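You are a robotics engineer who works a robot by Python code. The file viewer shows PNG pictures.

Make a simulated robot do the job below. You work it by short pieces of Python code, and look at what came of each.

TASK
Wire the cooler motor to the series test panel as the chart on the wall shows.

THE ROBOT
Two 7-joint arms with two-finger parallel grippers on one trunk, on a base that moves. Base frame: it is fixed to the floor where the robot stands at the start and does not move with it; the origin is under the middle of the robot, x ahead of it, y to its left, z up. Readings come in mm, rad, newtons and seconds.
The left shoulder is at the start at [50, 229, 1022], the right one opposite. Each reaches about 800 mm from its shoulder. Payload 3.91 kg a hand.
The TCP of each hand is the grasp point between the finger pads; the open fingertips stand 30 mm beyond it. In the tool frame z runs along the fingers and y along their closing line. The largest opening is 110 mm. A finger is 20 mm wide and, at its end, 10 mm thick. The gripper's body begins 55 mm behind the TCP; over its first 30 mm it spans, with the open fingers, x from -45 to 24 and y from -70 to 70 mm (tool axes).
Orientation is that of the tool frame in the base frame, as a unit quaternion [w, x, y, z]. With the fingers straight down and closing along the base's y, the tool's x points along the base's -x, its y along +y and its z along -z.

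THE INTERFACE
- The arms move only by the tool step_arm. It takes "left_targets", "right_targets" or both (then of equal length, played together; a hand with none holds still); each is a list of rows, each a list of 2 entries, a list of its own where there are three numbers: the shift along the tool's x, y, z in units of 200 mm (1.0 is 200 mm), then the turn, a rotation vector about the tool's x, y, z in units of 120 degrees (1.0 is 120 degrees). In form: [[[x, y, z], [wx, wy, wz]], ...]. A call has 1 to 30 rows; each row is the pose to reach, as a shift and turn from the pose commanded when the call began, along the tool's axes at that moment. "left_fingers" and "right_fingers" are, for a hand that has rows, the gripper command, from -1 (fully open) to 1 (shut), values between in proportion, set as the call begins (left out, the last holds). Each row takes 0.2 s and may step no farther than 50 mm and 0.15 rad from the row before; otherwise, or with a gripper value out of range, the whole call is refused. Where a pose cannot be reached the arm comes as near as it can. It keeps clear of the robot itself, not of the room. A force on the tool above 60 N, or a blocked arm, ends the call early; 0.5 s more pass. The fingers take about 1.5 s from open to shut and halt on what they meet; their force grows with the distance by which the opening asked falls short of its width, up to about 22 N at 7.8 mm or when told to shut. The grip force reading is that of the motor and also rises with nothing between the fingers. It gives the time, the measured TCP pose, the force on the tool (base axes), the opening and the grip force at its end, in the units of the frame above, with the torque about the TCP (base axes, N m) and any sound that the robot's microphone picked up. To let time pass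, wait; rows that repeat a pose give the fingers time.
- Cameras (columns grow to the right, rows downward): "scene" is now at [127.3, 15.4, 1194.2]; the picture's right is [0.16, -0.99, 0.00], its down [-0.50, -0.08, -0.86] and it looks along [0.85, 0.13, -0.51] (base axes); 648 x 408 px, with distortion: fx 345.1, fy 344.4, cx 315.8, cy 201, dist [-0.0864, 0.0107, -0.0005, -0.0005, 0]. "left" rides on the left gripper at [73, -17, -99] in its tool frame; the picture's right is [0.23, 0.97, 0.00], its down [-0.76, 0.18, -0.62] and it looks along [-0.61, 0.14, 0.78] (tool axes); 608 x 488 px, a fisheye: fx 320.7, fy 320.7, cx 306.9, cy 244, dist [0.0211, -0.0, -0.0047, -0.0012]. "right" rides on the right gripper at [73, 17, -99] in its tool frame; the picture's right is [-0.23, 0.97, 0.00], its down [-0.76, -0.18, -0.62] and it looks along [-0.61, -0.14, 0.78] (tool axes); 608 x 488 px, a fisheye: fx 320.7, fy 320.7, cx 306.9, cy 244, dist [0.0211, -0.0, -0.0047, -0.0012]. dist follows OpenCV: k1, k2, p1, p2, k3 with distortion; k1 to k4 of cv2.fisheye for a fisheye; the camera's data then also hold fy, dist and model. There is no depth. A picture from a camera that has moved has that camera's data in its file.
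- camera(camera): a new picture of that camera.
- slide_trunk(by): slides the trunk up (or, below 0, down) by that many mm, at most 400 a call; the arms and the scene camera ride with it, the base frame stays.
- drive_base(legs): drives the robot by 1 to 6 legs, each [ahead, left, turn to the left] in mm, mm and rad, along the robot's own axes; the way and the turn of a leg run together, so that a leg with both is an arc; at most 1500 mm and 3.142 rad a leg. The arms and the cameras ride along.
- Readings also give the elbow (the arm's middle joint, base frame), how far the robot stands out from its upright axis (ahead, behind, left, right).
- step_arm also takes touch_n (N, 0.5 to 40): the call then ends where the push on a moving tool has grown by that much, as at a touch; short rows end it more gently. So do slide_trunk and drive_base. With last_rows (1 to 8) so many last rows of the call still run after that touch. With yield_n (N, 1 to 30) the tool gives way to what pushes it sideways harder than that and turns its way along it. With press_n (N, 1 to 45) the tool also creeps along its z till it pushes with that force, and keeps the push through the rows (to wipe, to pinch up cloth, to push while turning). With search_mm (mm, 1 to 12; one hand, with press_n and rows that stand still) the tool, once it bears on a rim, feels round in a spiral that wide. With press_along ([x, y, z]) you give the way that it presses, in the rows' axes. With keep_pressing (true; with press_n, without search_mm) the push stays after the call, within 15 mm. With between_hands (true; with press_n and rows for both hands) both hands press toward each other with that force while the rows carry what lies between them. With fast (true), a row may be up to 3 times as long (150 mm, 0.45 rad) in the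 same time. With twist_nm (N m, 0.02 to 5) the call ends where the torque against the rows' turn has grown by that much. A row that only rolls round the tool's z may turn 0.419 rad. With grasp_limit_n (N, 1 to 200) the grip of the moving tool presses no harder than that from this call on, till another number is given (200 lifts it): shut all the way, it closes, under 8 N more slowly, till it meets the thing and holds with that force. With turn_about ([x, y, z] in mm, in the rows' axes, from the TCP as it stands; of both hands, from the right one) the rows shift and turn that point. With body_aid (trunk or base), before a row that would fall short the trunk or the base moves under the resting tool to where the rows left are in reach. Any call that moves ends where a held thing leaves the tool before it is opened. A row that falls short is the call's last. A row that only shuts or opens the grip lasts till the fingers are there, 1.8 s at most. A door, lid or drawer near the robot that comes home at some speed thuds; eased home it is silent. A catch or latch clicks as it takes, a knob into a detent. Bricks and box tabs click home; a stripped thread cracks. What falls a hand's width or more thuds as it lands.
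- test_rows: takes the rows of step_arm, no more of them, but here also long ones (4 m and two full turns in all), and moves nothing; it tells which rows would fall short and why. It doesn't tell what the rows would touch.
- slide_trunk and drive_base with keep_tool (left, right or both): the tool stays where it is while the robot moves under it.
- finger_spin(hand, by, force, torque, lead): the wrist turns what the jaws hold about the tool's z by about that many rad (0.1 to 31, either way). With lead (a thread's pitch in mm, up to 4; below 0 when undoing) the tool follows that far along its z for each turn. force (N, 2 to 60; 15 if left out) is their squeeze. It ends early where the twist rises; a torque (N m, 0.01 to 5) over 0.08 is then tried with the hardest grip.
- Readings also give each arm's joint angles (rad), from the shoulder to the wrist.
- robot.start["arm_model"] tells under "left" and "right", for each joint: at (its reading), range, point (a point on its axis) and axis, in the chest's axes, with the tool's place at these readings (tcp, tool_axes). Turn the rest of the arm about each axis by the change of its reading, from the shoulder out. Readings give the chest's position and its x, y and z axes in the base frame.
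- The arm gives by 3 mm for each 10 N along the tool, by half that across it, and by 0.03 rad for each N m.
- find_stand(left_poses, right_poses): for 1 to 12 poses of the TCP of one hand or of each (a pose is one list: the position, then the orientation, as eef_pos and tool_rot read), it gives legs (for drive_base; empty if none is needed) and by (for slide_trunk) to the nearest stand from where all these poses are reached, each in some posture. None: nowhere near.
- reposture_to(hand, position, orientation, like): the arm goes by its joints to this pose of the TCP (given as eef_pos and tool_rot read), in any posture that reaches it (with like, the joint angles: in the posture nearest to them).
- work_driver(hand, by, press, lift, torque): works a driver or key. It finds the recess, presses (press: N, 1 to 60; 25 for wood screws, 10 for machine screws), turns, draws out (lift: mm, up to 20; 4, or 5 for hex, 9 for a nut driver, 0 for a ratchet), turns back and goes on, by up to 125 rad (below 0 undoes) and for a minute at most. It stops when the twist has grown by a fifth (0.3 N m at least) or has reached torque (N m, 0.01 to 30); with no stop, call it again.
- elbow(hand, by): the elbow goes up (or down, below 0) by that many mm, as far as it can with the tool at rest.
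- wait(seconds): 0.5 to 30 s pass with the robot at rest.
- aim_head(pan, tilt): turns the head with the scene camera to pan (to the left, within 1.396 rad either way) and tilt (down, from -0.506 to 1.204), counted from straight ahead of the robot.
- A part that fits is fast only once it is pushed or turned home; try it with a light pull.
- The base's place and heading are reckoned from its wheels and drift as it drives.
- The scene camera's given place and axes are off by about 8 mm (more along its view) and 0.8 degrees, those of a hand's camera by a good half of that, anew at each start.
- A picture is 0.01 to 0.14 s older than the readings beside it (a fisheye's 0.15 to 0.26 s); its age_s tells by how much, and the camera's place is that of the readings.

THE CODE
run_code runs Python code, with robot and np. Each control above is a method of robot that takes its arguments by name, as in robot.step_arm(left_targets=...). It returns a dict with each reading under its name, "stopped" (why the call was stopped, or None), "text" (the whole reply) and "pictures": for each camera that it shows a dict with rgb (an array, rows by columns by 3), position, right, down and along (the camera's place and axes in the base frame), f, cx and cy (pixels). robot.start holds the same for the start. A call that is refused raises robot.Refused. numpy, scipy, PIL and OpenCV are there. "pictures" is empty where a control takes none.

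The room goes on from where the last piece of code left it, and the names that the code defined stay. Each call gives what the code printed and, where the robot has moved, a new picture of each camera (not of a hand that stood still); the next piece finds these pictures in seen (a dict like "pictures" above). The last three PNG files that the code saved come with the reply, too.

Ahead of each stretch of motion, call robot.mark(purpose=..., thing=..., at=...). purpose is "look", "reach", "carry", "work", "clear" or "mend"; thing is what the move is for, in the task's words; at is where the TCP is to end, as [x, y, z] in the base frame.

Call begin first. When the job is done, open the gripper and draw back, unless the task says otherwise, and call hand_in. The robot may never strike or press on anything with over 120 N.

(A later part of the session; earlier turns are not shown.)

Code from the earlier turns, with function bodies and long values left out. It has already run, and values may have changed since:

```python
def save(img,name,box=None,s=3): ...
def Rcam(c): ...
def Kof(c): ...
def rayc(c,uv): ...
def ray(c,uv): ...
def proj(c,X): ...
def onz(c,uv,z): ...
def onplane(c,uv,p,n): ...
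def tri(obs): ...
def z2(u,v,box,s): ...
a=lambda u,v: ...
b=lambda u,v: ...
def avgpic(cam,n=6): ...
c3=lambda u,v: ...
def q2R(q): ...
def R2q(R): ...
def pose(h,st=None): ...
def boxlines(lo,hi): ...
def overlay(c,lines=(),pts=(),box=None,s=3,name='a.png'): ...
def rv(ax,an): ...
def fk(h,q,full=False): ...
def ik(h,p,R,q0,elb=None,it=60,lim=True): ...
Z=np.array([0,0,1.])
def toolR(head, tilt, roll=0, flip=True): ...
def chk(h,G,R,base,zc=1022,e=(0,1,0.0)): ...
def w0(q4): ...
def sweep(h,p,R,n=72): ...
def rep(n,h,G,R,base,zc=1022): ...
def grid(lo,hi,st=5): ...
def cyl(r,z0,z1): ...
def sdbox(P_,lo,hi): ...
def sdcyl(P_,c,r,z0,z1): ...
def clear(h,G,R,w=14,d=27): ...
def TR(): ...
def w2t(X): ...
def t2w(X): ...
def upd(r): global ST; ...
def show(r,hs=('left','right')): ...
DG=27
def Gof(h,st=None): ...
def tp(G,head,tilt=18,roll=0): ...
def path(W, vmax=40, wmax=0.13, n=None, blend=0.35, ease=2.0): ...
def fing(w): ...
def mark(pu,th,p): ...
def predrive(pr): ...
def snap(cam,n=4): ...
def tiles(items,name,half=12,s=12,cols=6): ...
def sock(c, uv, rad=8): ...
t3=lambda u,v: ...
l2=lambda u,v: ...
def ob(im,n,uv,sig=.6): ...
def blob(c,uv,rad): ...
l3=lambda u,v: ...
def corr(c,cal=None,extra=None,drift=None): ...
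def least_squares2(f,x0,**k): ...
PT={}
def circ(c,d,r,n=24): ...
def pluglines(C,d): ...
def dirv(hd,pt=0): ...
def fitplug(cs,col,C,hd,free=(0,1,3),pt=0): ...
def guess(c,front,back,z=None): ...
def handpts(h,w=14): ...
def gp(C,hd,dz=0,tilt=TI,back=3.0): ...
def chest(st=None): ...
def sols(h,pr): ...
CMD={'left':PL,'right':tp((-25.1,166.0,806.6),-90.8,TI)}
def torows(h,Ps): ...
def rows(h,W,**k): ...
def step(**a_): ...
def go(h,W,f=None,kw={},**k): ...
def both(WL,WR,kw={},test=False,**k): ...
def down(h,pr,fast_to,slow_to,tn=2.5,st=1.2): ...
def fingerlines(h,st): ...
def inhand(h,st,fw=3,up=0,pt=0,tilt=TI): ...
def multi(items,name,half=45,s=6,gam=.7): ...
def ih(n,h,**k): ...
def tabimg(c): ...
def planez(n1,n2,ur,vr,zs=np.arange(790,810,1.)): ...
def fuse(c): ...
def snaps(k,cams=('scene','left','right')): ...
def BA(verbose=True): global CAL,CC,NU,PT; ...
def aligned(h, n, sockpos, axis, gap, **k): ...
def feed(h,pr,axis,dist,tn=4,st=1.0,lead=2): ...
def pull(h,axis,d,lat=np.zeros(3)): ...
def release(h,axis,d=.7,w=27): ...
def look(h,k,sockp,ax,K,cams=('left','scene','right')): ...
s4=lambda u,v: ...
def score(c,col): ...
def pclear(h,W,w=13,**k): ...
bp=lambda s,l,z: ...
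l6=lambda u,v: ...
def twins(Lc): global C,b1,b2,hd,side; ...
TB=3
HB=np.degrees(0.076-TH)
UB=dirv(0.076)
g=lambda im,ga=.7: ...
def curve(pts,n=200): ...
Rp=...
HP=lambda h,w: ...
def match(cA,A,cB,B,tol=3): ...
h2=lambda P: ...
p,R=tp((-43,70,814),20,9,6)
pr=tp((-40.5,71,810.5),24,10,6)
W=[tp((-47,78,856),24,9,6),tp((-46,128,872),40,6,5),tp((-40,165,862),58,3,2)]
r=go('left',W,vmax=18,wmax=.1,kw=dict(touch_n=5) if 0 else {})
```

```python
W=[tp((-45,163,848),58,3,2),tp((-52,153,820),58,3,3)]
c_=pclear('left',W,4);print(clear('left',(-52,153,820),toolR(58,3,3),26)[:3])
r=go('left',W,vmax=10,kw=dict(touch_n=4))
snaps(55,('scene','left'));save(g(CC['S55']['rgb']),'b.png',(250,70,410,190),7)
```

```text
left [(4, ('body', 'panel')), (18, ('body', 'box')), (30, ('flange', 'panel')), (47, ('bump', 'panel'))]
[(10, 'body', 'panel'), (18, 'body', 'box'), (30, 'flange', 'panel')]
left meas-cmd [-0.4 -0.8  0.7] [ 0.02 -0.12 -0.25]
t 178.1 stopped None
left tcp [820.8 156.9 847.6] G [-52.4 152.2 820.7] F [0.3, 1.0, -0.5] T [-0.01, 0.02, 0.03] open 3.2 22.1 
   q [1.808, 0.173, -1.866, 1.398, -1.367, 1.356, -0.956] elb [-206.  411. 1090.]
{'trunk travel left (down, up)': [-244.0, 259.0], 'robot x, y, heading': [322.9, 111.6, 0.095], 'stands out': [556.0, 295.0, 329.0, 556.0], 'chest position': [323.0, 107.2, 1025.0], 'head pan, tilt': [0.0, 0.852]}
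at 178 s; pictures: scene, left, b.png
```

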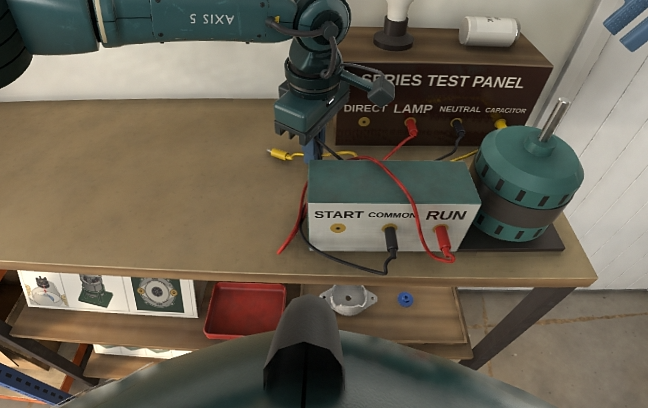

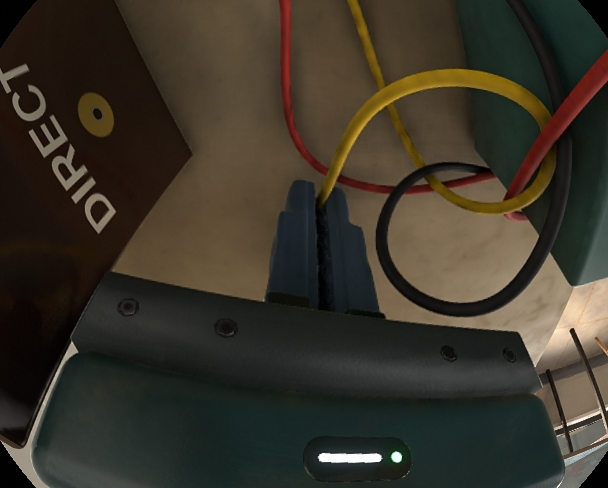

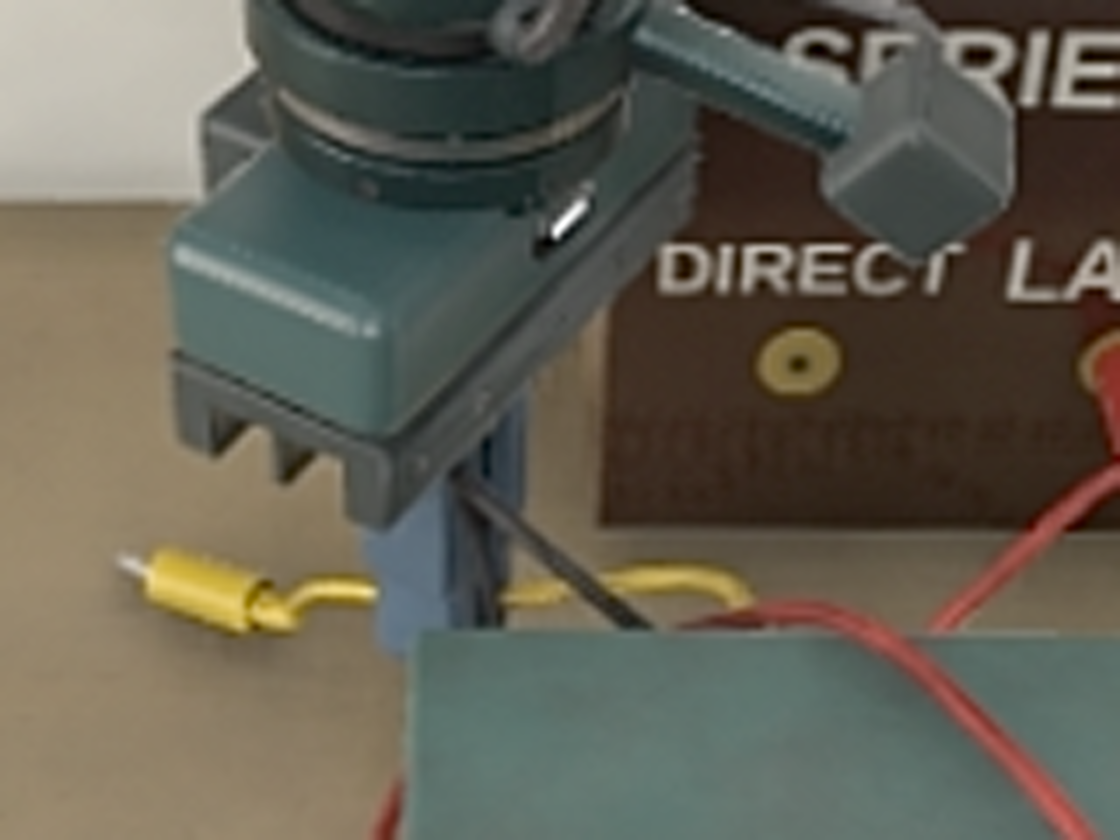

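```python
c=CC['S55'];Y=fitplug([c],'y',*guess(c,(250+155/7,70+575/7),(250+255/7,70+605/7)))
pre=gp(Y[0],Y[1],dz=26,tilt=TB,back=2)
W=[tp((-51,156,826),59,3,3),pre]
c_=pclear('left',W,28)
if c_>5:
    mark('reach','yellow plug',gp(Y[0],Y[1],dz=0,tilt=TB,back=2)[0])
    Ps=path([CMD['left'],W[0]],n=3,ease=1.5)+path([W[0],pre],vmax=20,ease=1.5)
    Ps=[(CMD['left'][0]+(W[0][0]-CMD['left'][0])*k,CMD['left'][1]) for k in(.05,.3)]+[W[0]]+path([W[0],pre],vmax=20,ease=1.5)
    r=step(left_targets=torows('left',Ps),left_fingers=fing(28))
    snaps(56,('scene','left'));save(g(CC['L56']['rgb']),'a.png',None,2);save(g(CC['S56']['rgb']),'b.png',(220,70,380,190),7)
```

```text
y C [-26.7 204.6 806.2] hd 64.0 pt 0.0 r,L [ 6.5 27.5] cost -0.63
left [(9, ('body', 'panel')), (19, ('body', 'box')), (30, ('flange', 'panel')), (35, ('cam', 'panel'))]
left meas-cmd [1.  0.3 0.6] [-0.22 -0.05 -0.08]
t 180.5 stopped None
left tcp [843.4 209.3 859.8] G [-26.5 203.  832.8] F [0.1, -0.1, -0.4] T [0.04, 0.03, -0.02] open 28.0 0.0 
   q [1.812, 0.246, -1.866, 1.314, -1.325, 1.435, -1.014] elb [-208.  435. 1092.]
{'trunk travel left (down, up)': [-244.0, 259.0], 'robot x, y, heading': [322.9, 111.6, 0.095], 'stands out': [586.0, 295.0, 355.0, 556.0], 'chest position': [323.0, 107.4, 1025.0], 'head pan, tilt': [0.0, 0.852]}
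at 181 s; pictures: scene, left, a.png, b.png
```

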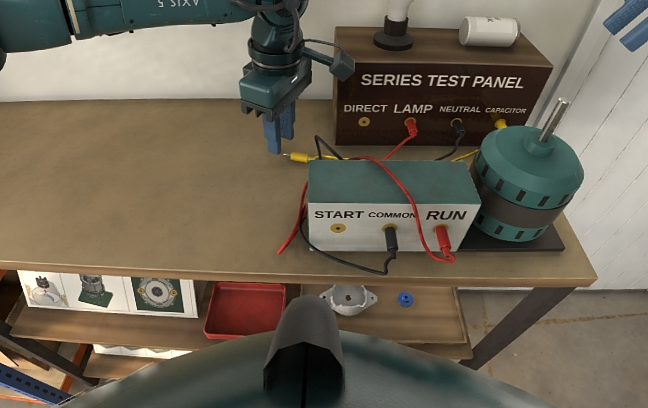

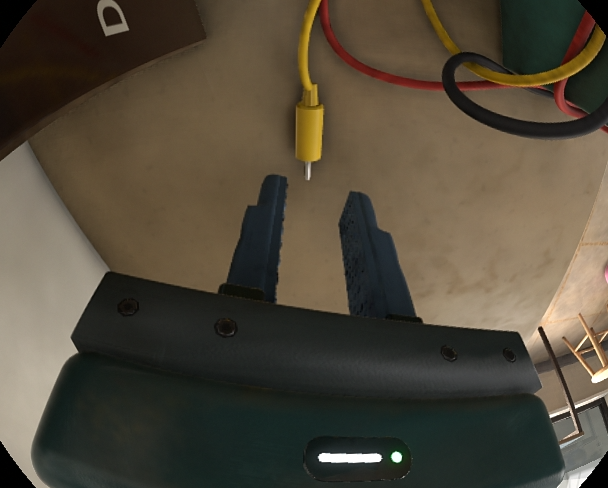

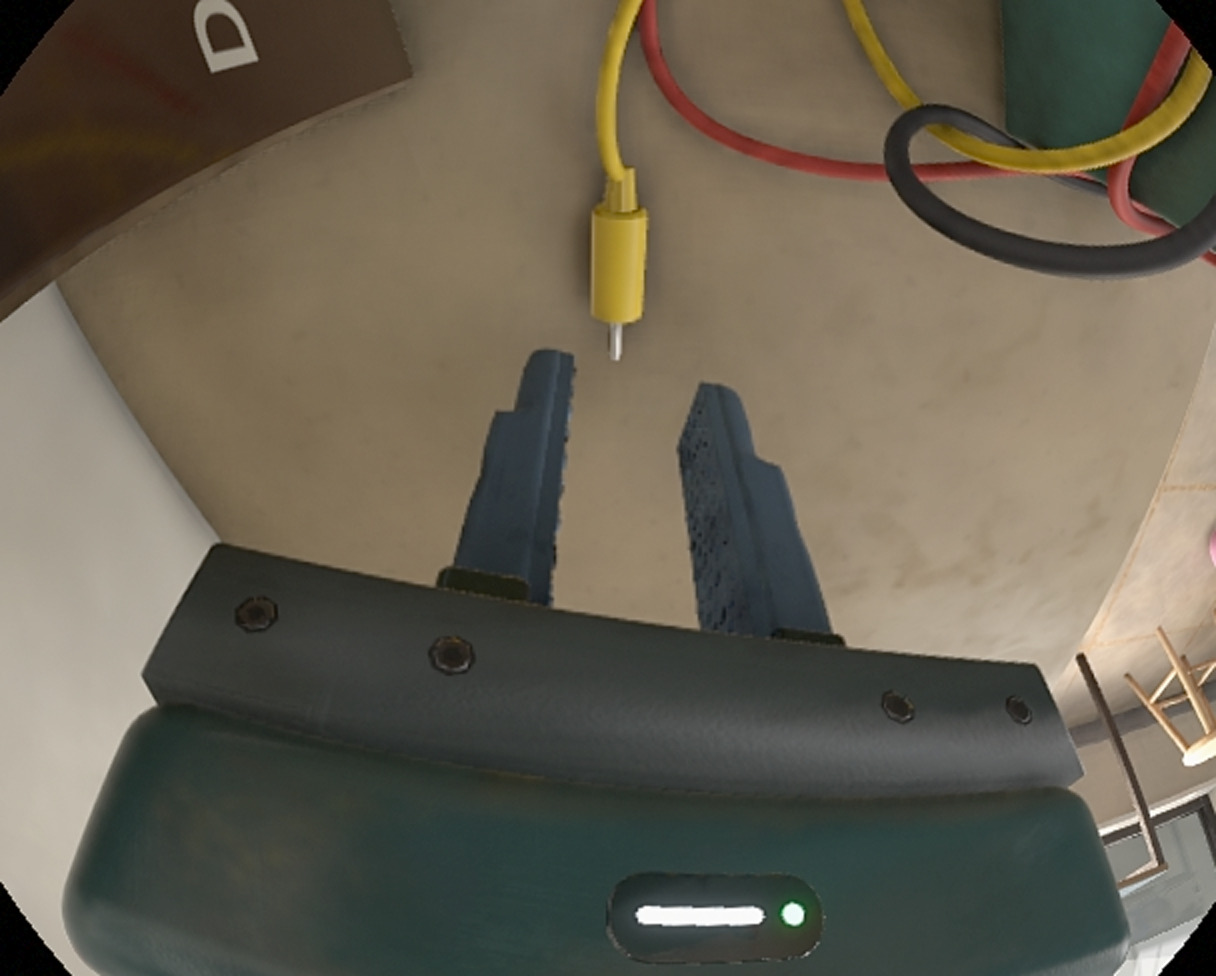

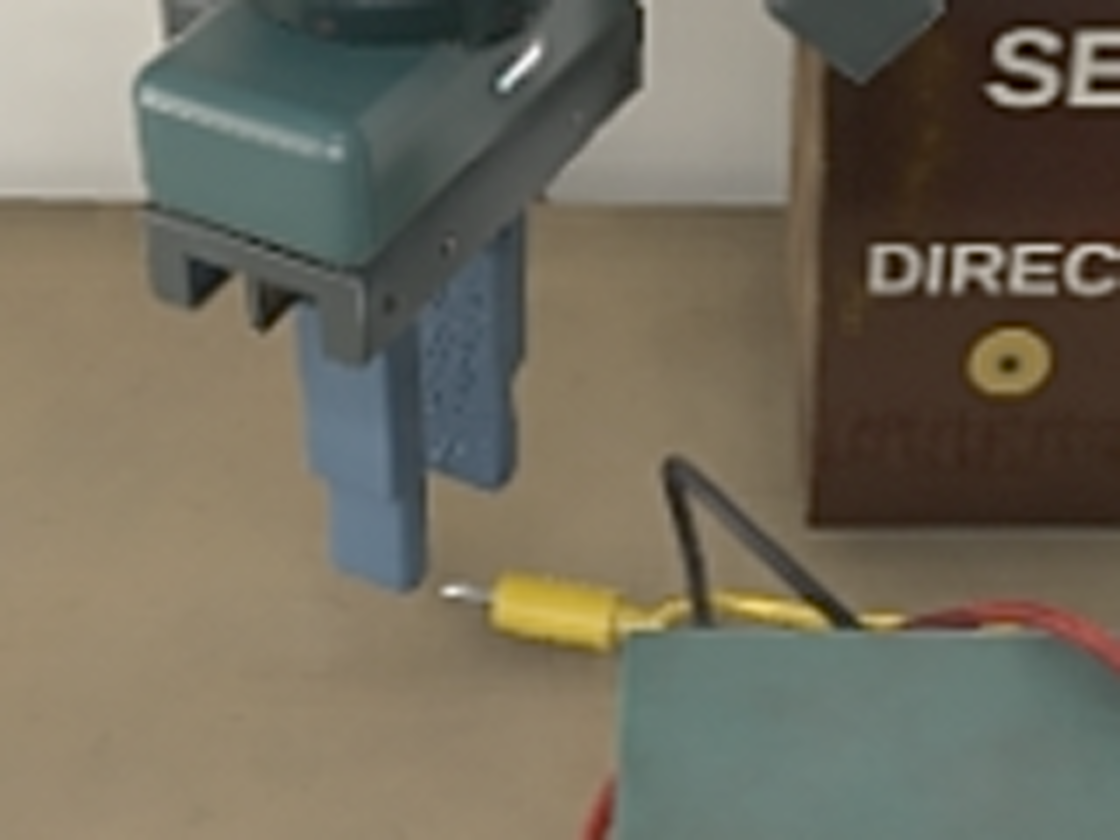

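```python
snaps(57,('scene','left'));c=CC['L57']
Y0=fitplug([CC['L56']],'y',*guess(c,(308,158),(309.5,105)))
Y=fitplug([c],'y',*guess(c,(308,158),(309.5,105)))
Yb=fitplug([c,CC['S57']],'y',Y[0],Y[1],free=(0,1,2,3,4))
pr=gp(Y[0],Y[1],dz=0,tilt=TB,back=2)
G=w2t(pr[0]+pr[1][:,2]*DG);print(G,clear('left',G,TR().T@pr[1],28)[:4])
multi([(cc,pluglines(Y[0],dirv(Y[1])),Y[0]) for cc in (c,CC['S57'])],'a.png',60,5)
```

```text
y C [-30.7 176.  806.2] hd 75.6 pt 0.0 r,L [ 6.5 27.5] cost -0.57
y C [-30.7 176.  806.2] hd 75.6 pt 0.0 r,L [ 6.5 27.5] cost -0.57
y C [-30.7 176.1 804.9] hd 75.6 pt 3.8 r,L [ 6.5 27.5] cost -0.59
[-31.184 174.103 806.2  ] [(13, 'body', 'panel'), (18, 'flange', 'panel'), (22, 'cam', 'panel'), (38, 'fing', 'panel')]
at 181 s; pictures: a.png
```

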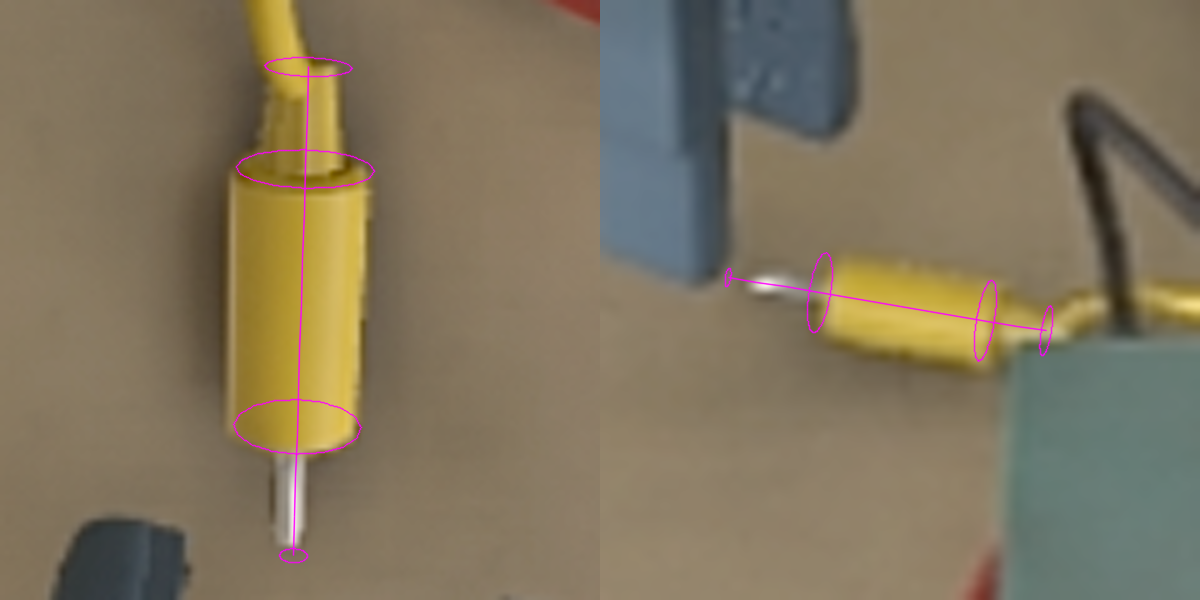

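```python
pr=gp(Y[0]+TR()@np.array([.3,0,0]),Y[1],dz=0,tilt=TB,back=2)
at=lambda z:(pr[0]+Z*(z-806.2),pr[1])
Ps=path([CMD['left'],at(822),at(809)],n=7,ease=1)+[at(z) for z in (806.6,804.3)]
print(pclear('left',[at(822),at(805)],28))
mark('reach','yellow plug',at(804.3)[0])
r=step(left_targets=torows('left',Ps),touch_n=3)
r=step(left_targets=torows('left',[CMD['left']]),left_fingers=1)
K=dict(fw=2,up=1.5,tilt=3)
snaps(58,('scene','left'));multi([ih('L58','left',**K),ih('S58','left',**K)],'a.png',60,5);save(g(CC['L58']['rgb']),'b.png',None,2)
```

```text
left [(13, ('body', 'panel')), (18, ('flange', 'panel')), (21, ('cam', 'panel')), (43, ('body', 'box'))]
13
left meas-cmd [ 0.4 -0.5  1. ] [ 0.01  0.   -0.24]
t 183.0 stopped None
left tcp [842.4 179.5 832.3] G [-30.5 173.6 805.3] F [0.9, -0.1, 0.3] T [0.01, -0.02, -0.01] open 28.0 0.1 
   q [1.765, 0.157, -1.888, 1.253, -1.332, 1.401, -0.785] elb [-200.  408. 1080.]
{'trunk travel left (down, up)': [-244.0, 259.0], 'robot x, y, heading': [322.9, 111.6, 0.095], 'stands out': [583.0, 295.0, 328.0, 556.0], 'chest position': [323.1, 107.3, 1025.0], 'head pan, tilt': [0.0, 0.852]}
left meas-cmd [ 0.4 -0.6  1.1] [ 0.01  0.   -0.24]
t 183.8 stopped None
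left tcp [842.4 179.4 832.4] G [-30.5 173.5 805.4] F [-0.6, 0.2, 0.4] T [-0.01, -0.01, -0.01] open 11.5 21.4 
   q [1.765, 0.157, -1.888, 1.253, -1.332, 1.401, -0.785] elb [-200.  408. 1080.]
{'trunk travel left (down, up)': [-244.0, 259.0], 'robot x, y, heading': [322.9, 111.6, 0.095], 'stands out': [583.0, 295.0, 328.0, 556.0], 'chest position': [323.0, 107.3, 1025.0], 'head pan, tilt': [0.0, 0.852]}
at 184 s; pictures: scene, left, a.png, b.png
```

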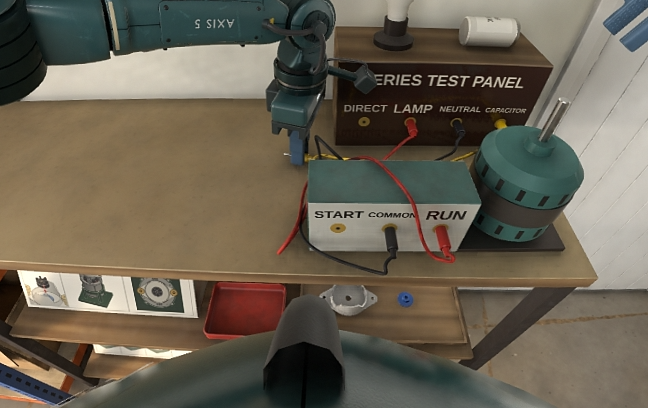

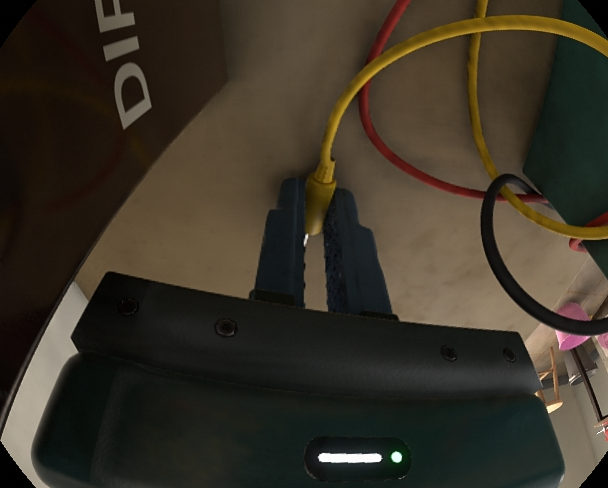

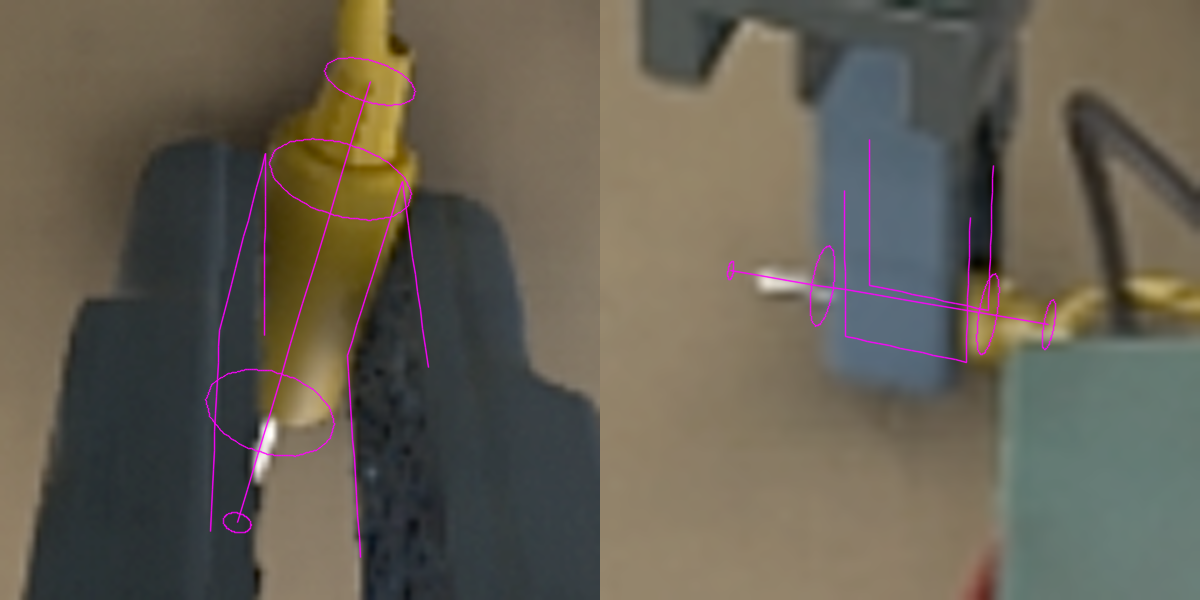

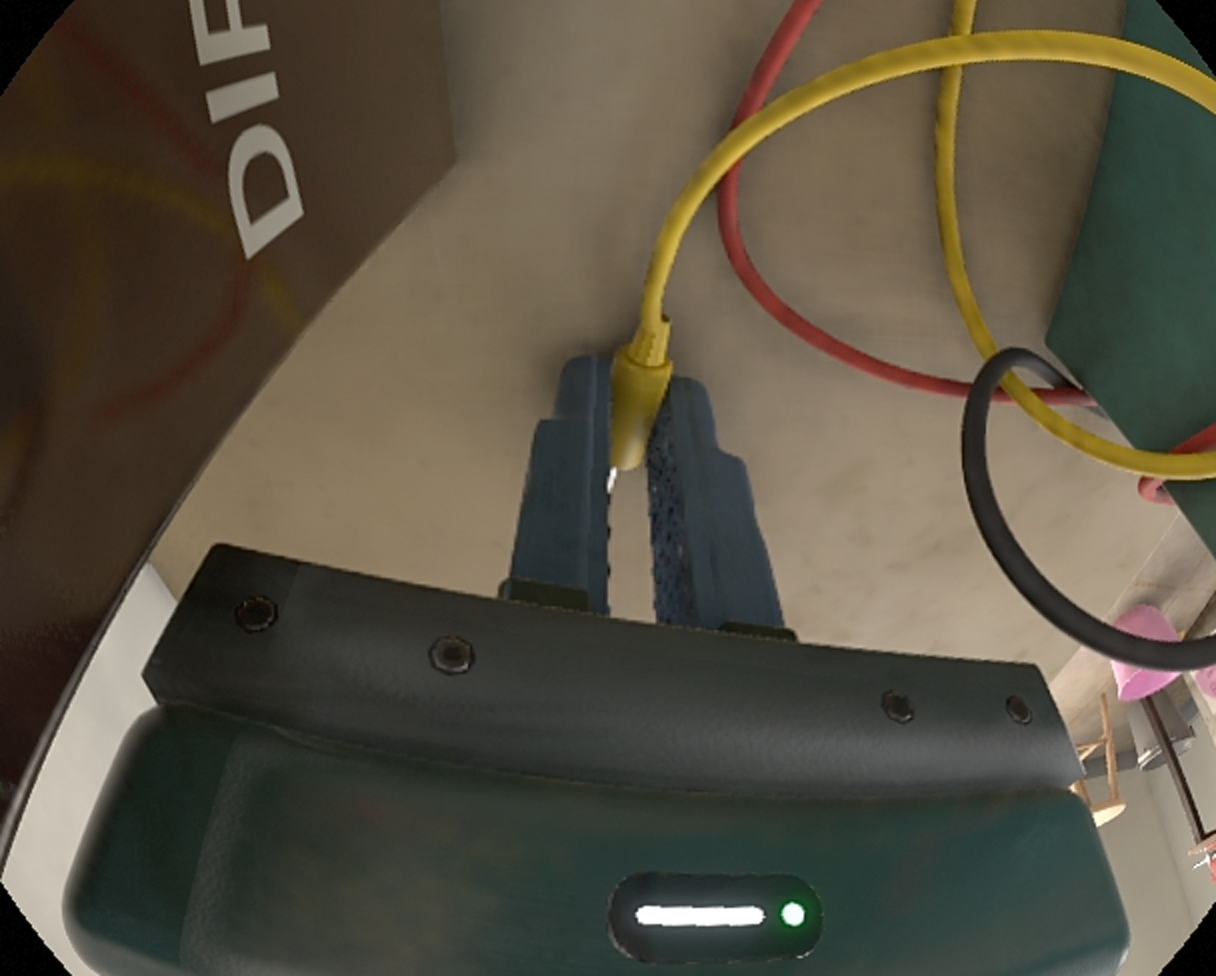

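```python
W=[tp((-34,174,850),75,3,0),tp((-62,165,950),62,3,2),tp((-125,140,1025),45,3,6)]
c_=pclear('left',W,12)
mark('carry','yellow plug to START',tp((-248.5,121.5,847),HB,3,12)[0])
if c_>5:
    r=go('left',W,vmax=24,ease=2.5)
    snaps(59,('scene','left'));save(g(CC['L59']['rgb']),'a.png',None,2);save(g(CC['S59']['rgb']),'b.png',(230,0,530,280),4)
```

```text
left [(11, ('body', 'panel')), (18, ('flange', 'panel')), (21, ('cam', 'panel')), (43, ('body', 'box'))]
left meas-cmd [0.9 1.  1.3] [ 0.19 -0.07 -0.05]
t 186.8 stopped None
left tcp [ 749.3  140.7 1053.1] G [-124.   141.1 1026.3] F [-0.1, -0.4, 0.8] T [0.03, -0.03, -0.02] open 11.5 21.6 
   q [2.138, 0.227, -1.597, 1.491, -1.124, 1.648, -1.073] elb [-248.  426. 1191.]
{'trunk travel left (down, up)': [-244.0, 259.0], 'robot x, y, heading': [322.9, 111.6, 0.095], 'stands out': [528.0, 295.0, 336.0, 556.0], 'chest position': [323.6, 107.2, 1025.9], 'head pan, tilt': [0.0, 0.852]}
at 187 s; pictures: scene, left, a.png, b.png
```

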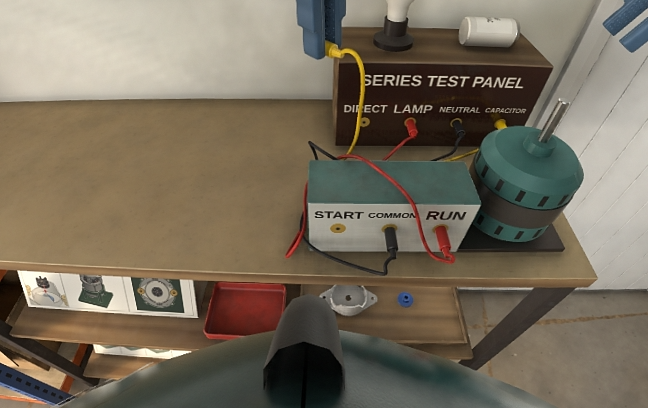

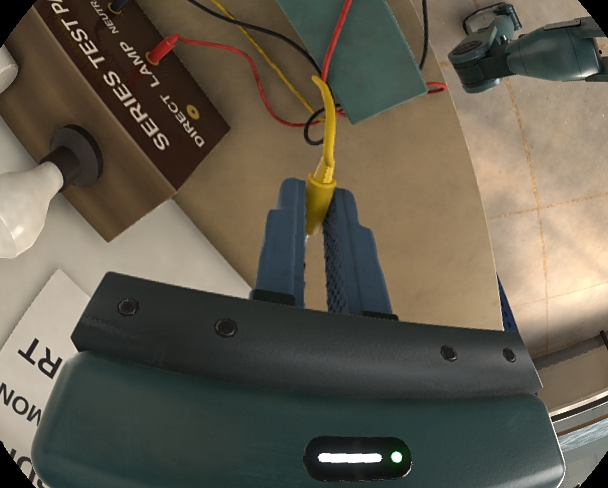

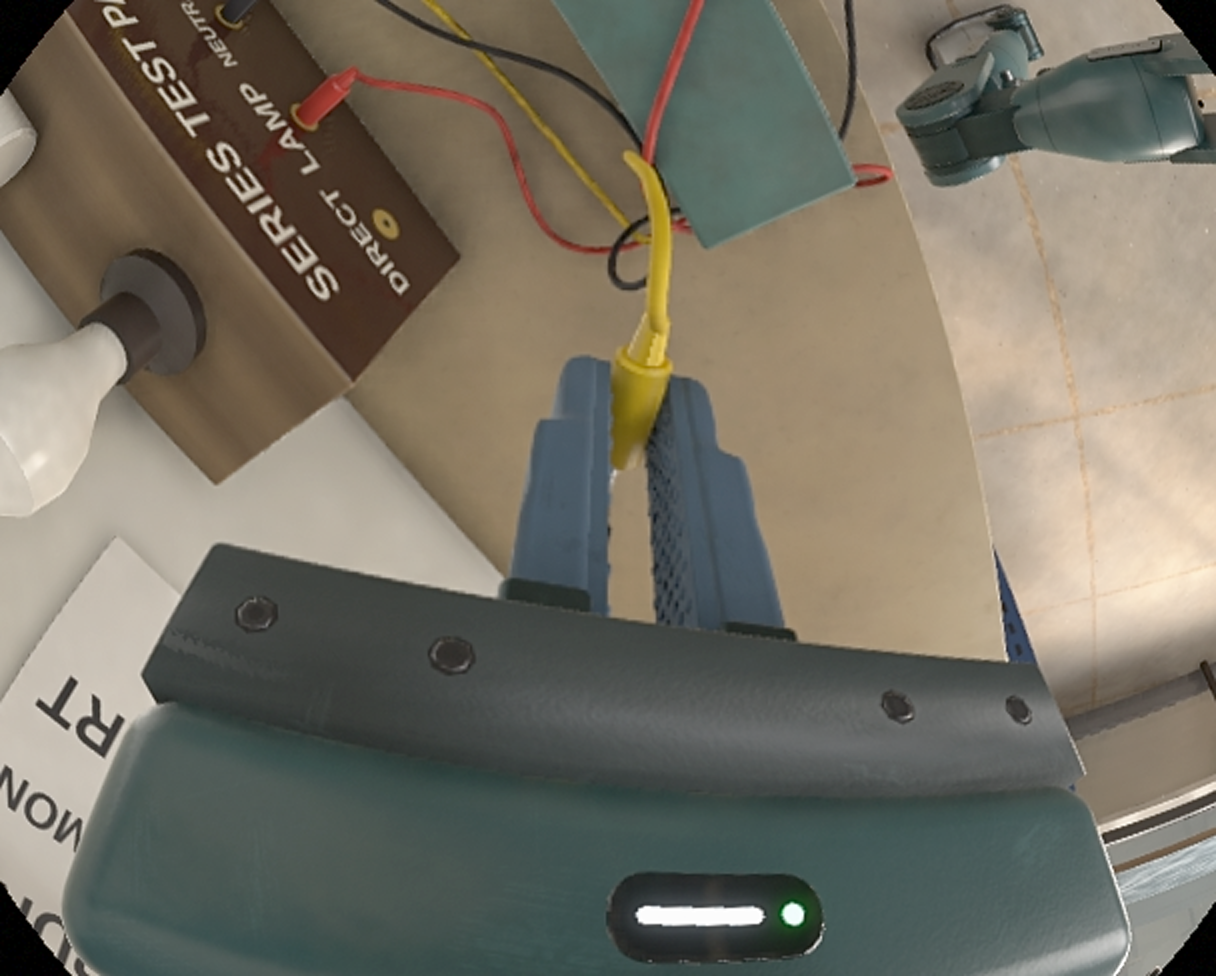

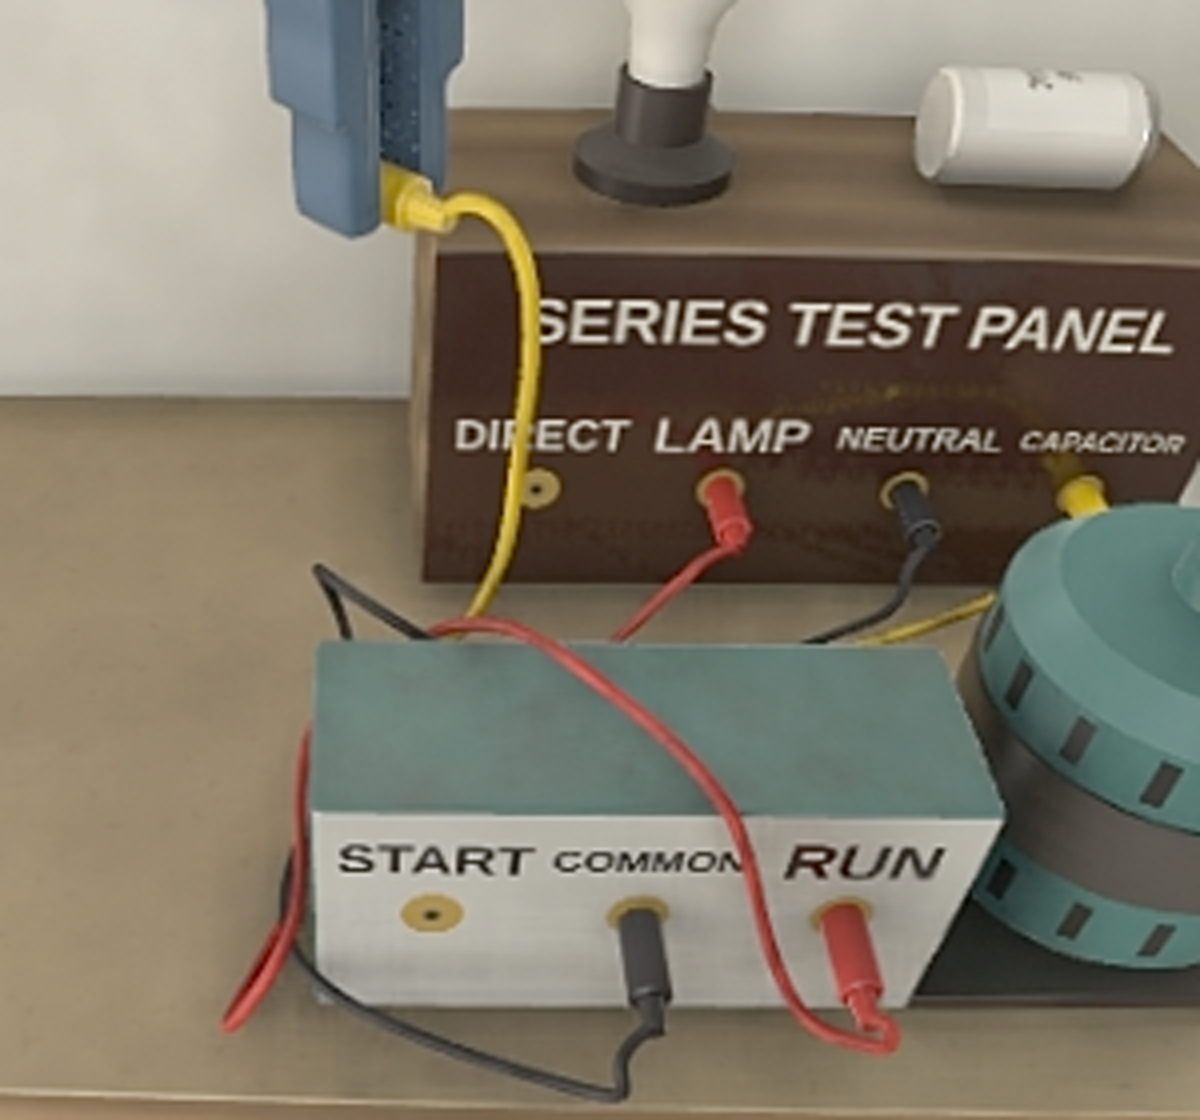

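```python
W=[tp((-165,137,1080),42,3,8),tp((-215,133,1078),38,3,10)]
r=go('left',W,vmax=12,kw=dict(touch_n=5))
snaps(60);save(g(CC['L60']['rgb']),'a.png',(180,0,480,260),4);save(g(CC['S60']['rgb']),'b.png',(230,0,530,280),4)
```

```text
left meas-cmd [ 1.2 -0.1  1.1] [ 0.12  0.19 -0.07]
t 191.9 stopped None
left tcp [ 659.5  126.3 1105.7] G [-213.9  133.  1079.1] F [-0.9, -0.1, -1.5] T [0.03, -0.06, -0.01] open 11.5 21.8 
   q [2.269, 0.288, -1.449, 1.695, -0.991, 1.656, -0.972] elb [-273.  446. 1221.]
{'trunk travel left (down, up)': [-244.0, 259.0], 'robot x, y, heading': [322.9, 111.6, 0.095], 'stands out': [528.0, 295.0, 353.0, 557.0], 'chest position': [323.5, 106.8, 1024.6], 'head pan, tilt': [0.0, 0.852]}
at 192 s; pictures: scene, left, a.png, b.png
```

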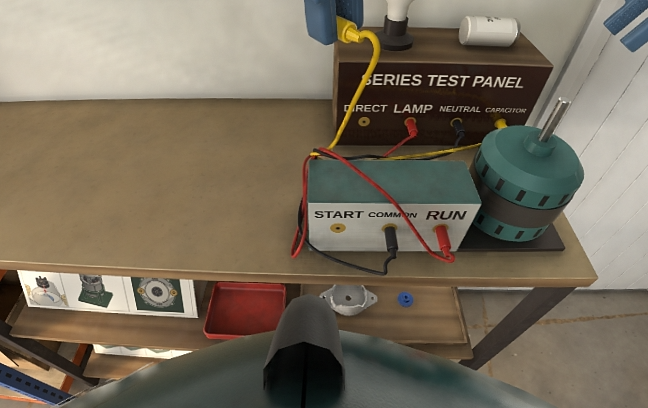

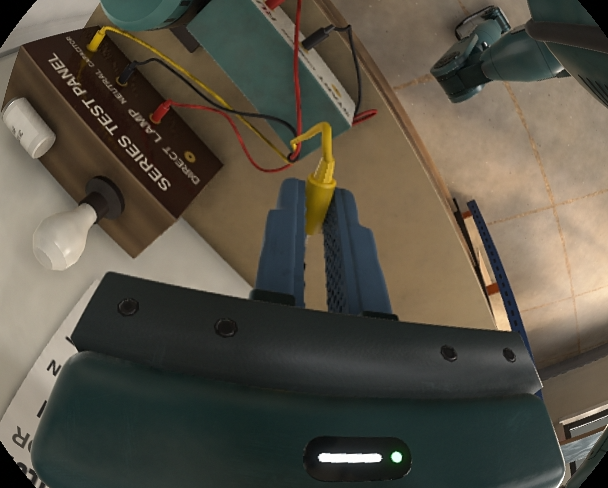

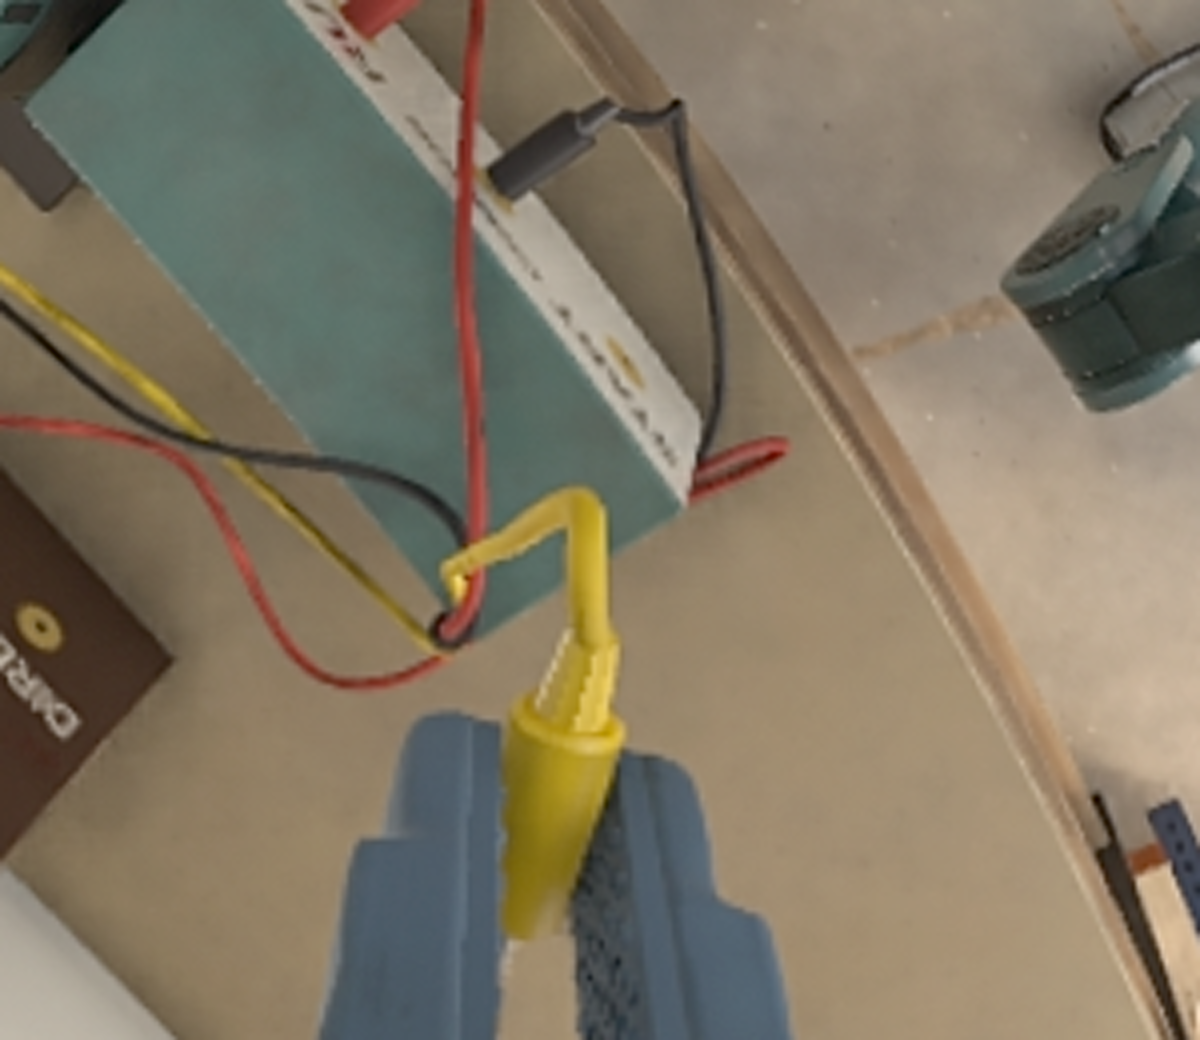

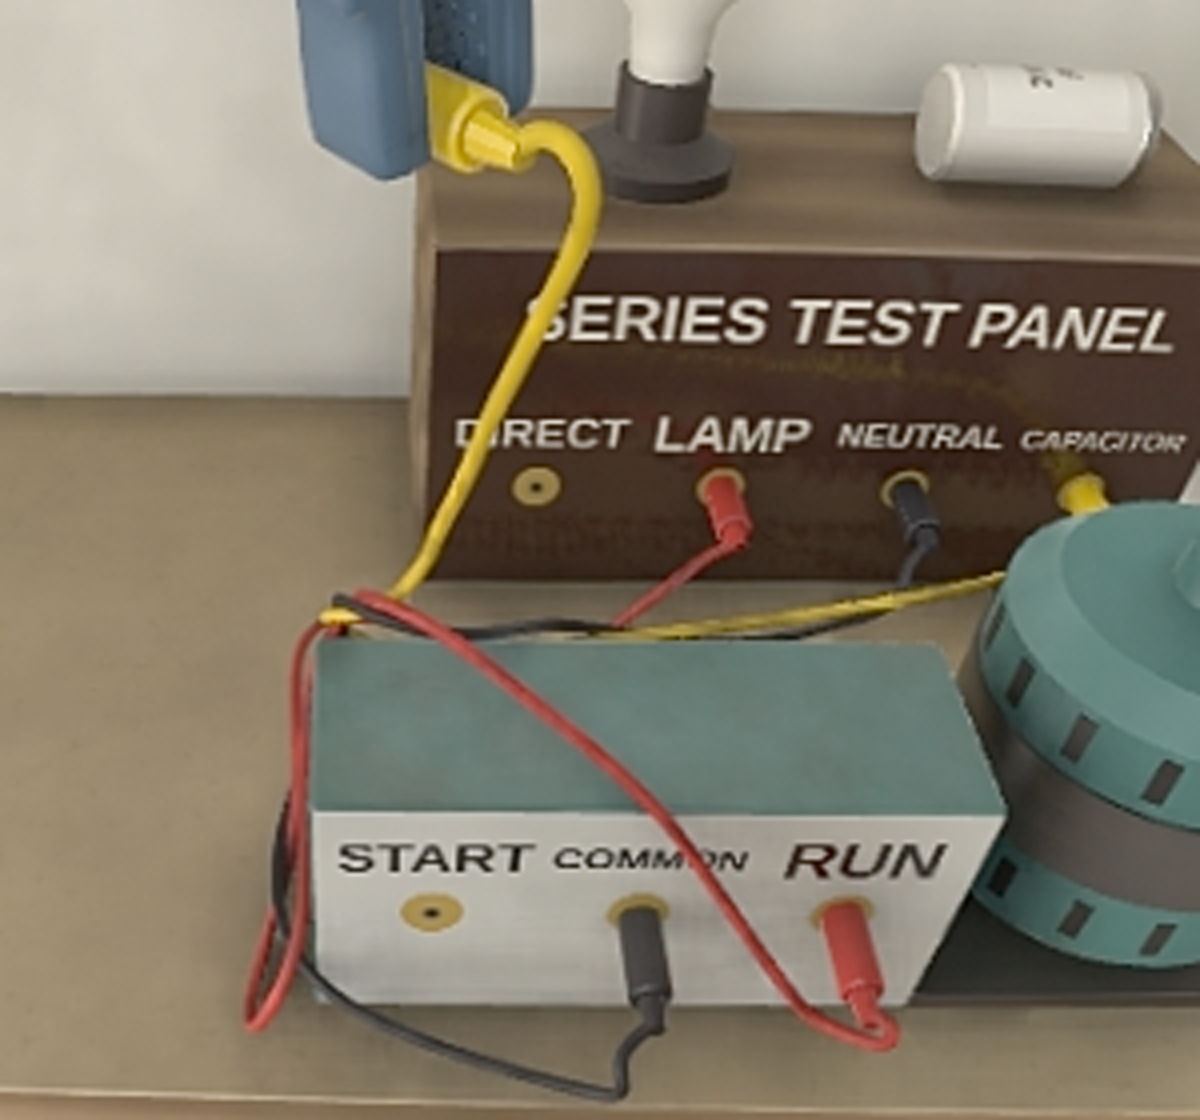

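```python
W=[tp((-250,141,1000),38,3,12),tp((-254,141,900),32,3,12)]
c_=pclear('left',W,12)
W2=[tp((-252,136,875),22,3,12),tp((-246,121.5,847.5),HB,3,12)]
if c_>5:
    r=go('left',W+W2,vmax=22,wmax=.1,ease=2.5)
    K=dict(fw=0,up=1.5,tilt=3);sp=PT['START']
    look('left',61,sp,UB,K,('left','scene'));save(g(CC['S61']['rgb']),'a.png',(230,60,530,300),4)
```

```text
left [(28, ('fing', 'box')), (94, ('body', 'box')), (97, ('bump', 'box')), (145, ('flange', 'box'))]
left meas-cmd [ 1.2 -1.1 -0.1] [-0.18  0.13  0.04]
t 195.8 stopped None
left tcp [632.1 114.1 873.8] G [-244.9  120.3  847.4] F [-0.4, 0.4, 0.1] T [-0.01, -0.05, 0.03] open 11.5 21.8 
   q [1.88, 0.337, -1.716, 2.14, -1.436, 1.183, -1.363] elb [-220.  462. 1112.]
{'trunk travel left (down, up)': [-244.0, 259.0], 'robot x, y, heading': [322.9, 111.6, 0.095], 'stands out': [527.0, 295.0, 371.0, 557.0], 'chest position': [322.9, 106.9, 1023.7], 'head pan, tilt': [0.0, 0.852]}
depth [-8.9, -9.0] F [-0.4  0.4  0.1]
at 196 s; pictures: scene, left, b.png, c.png, a.png
```

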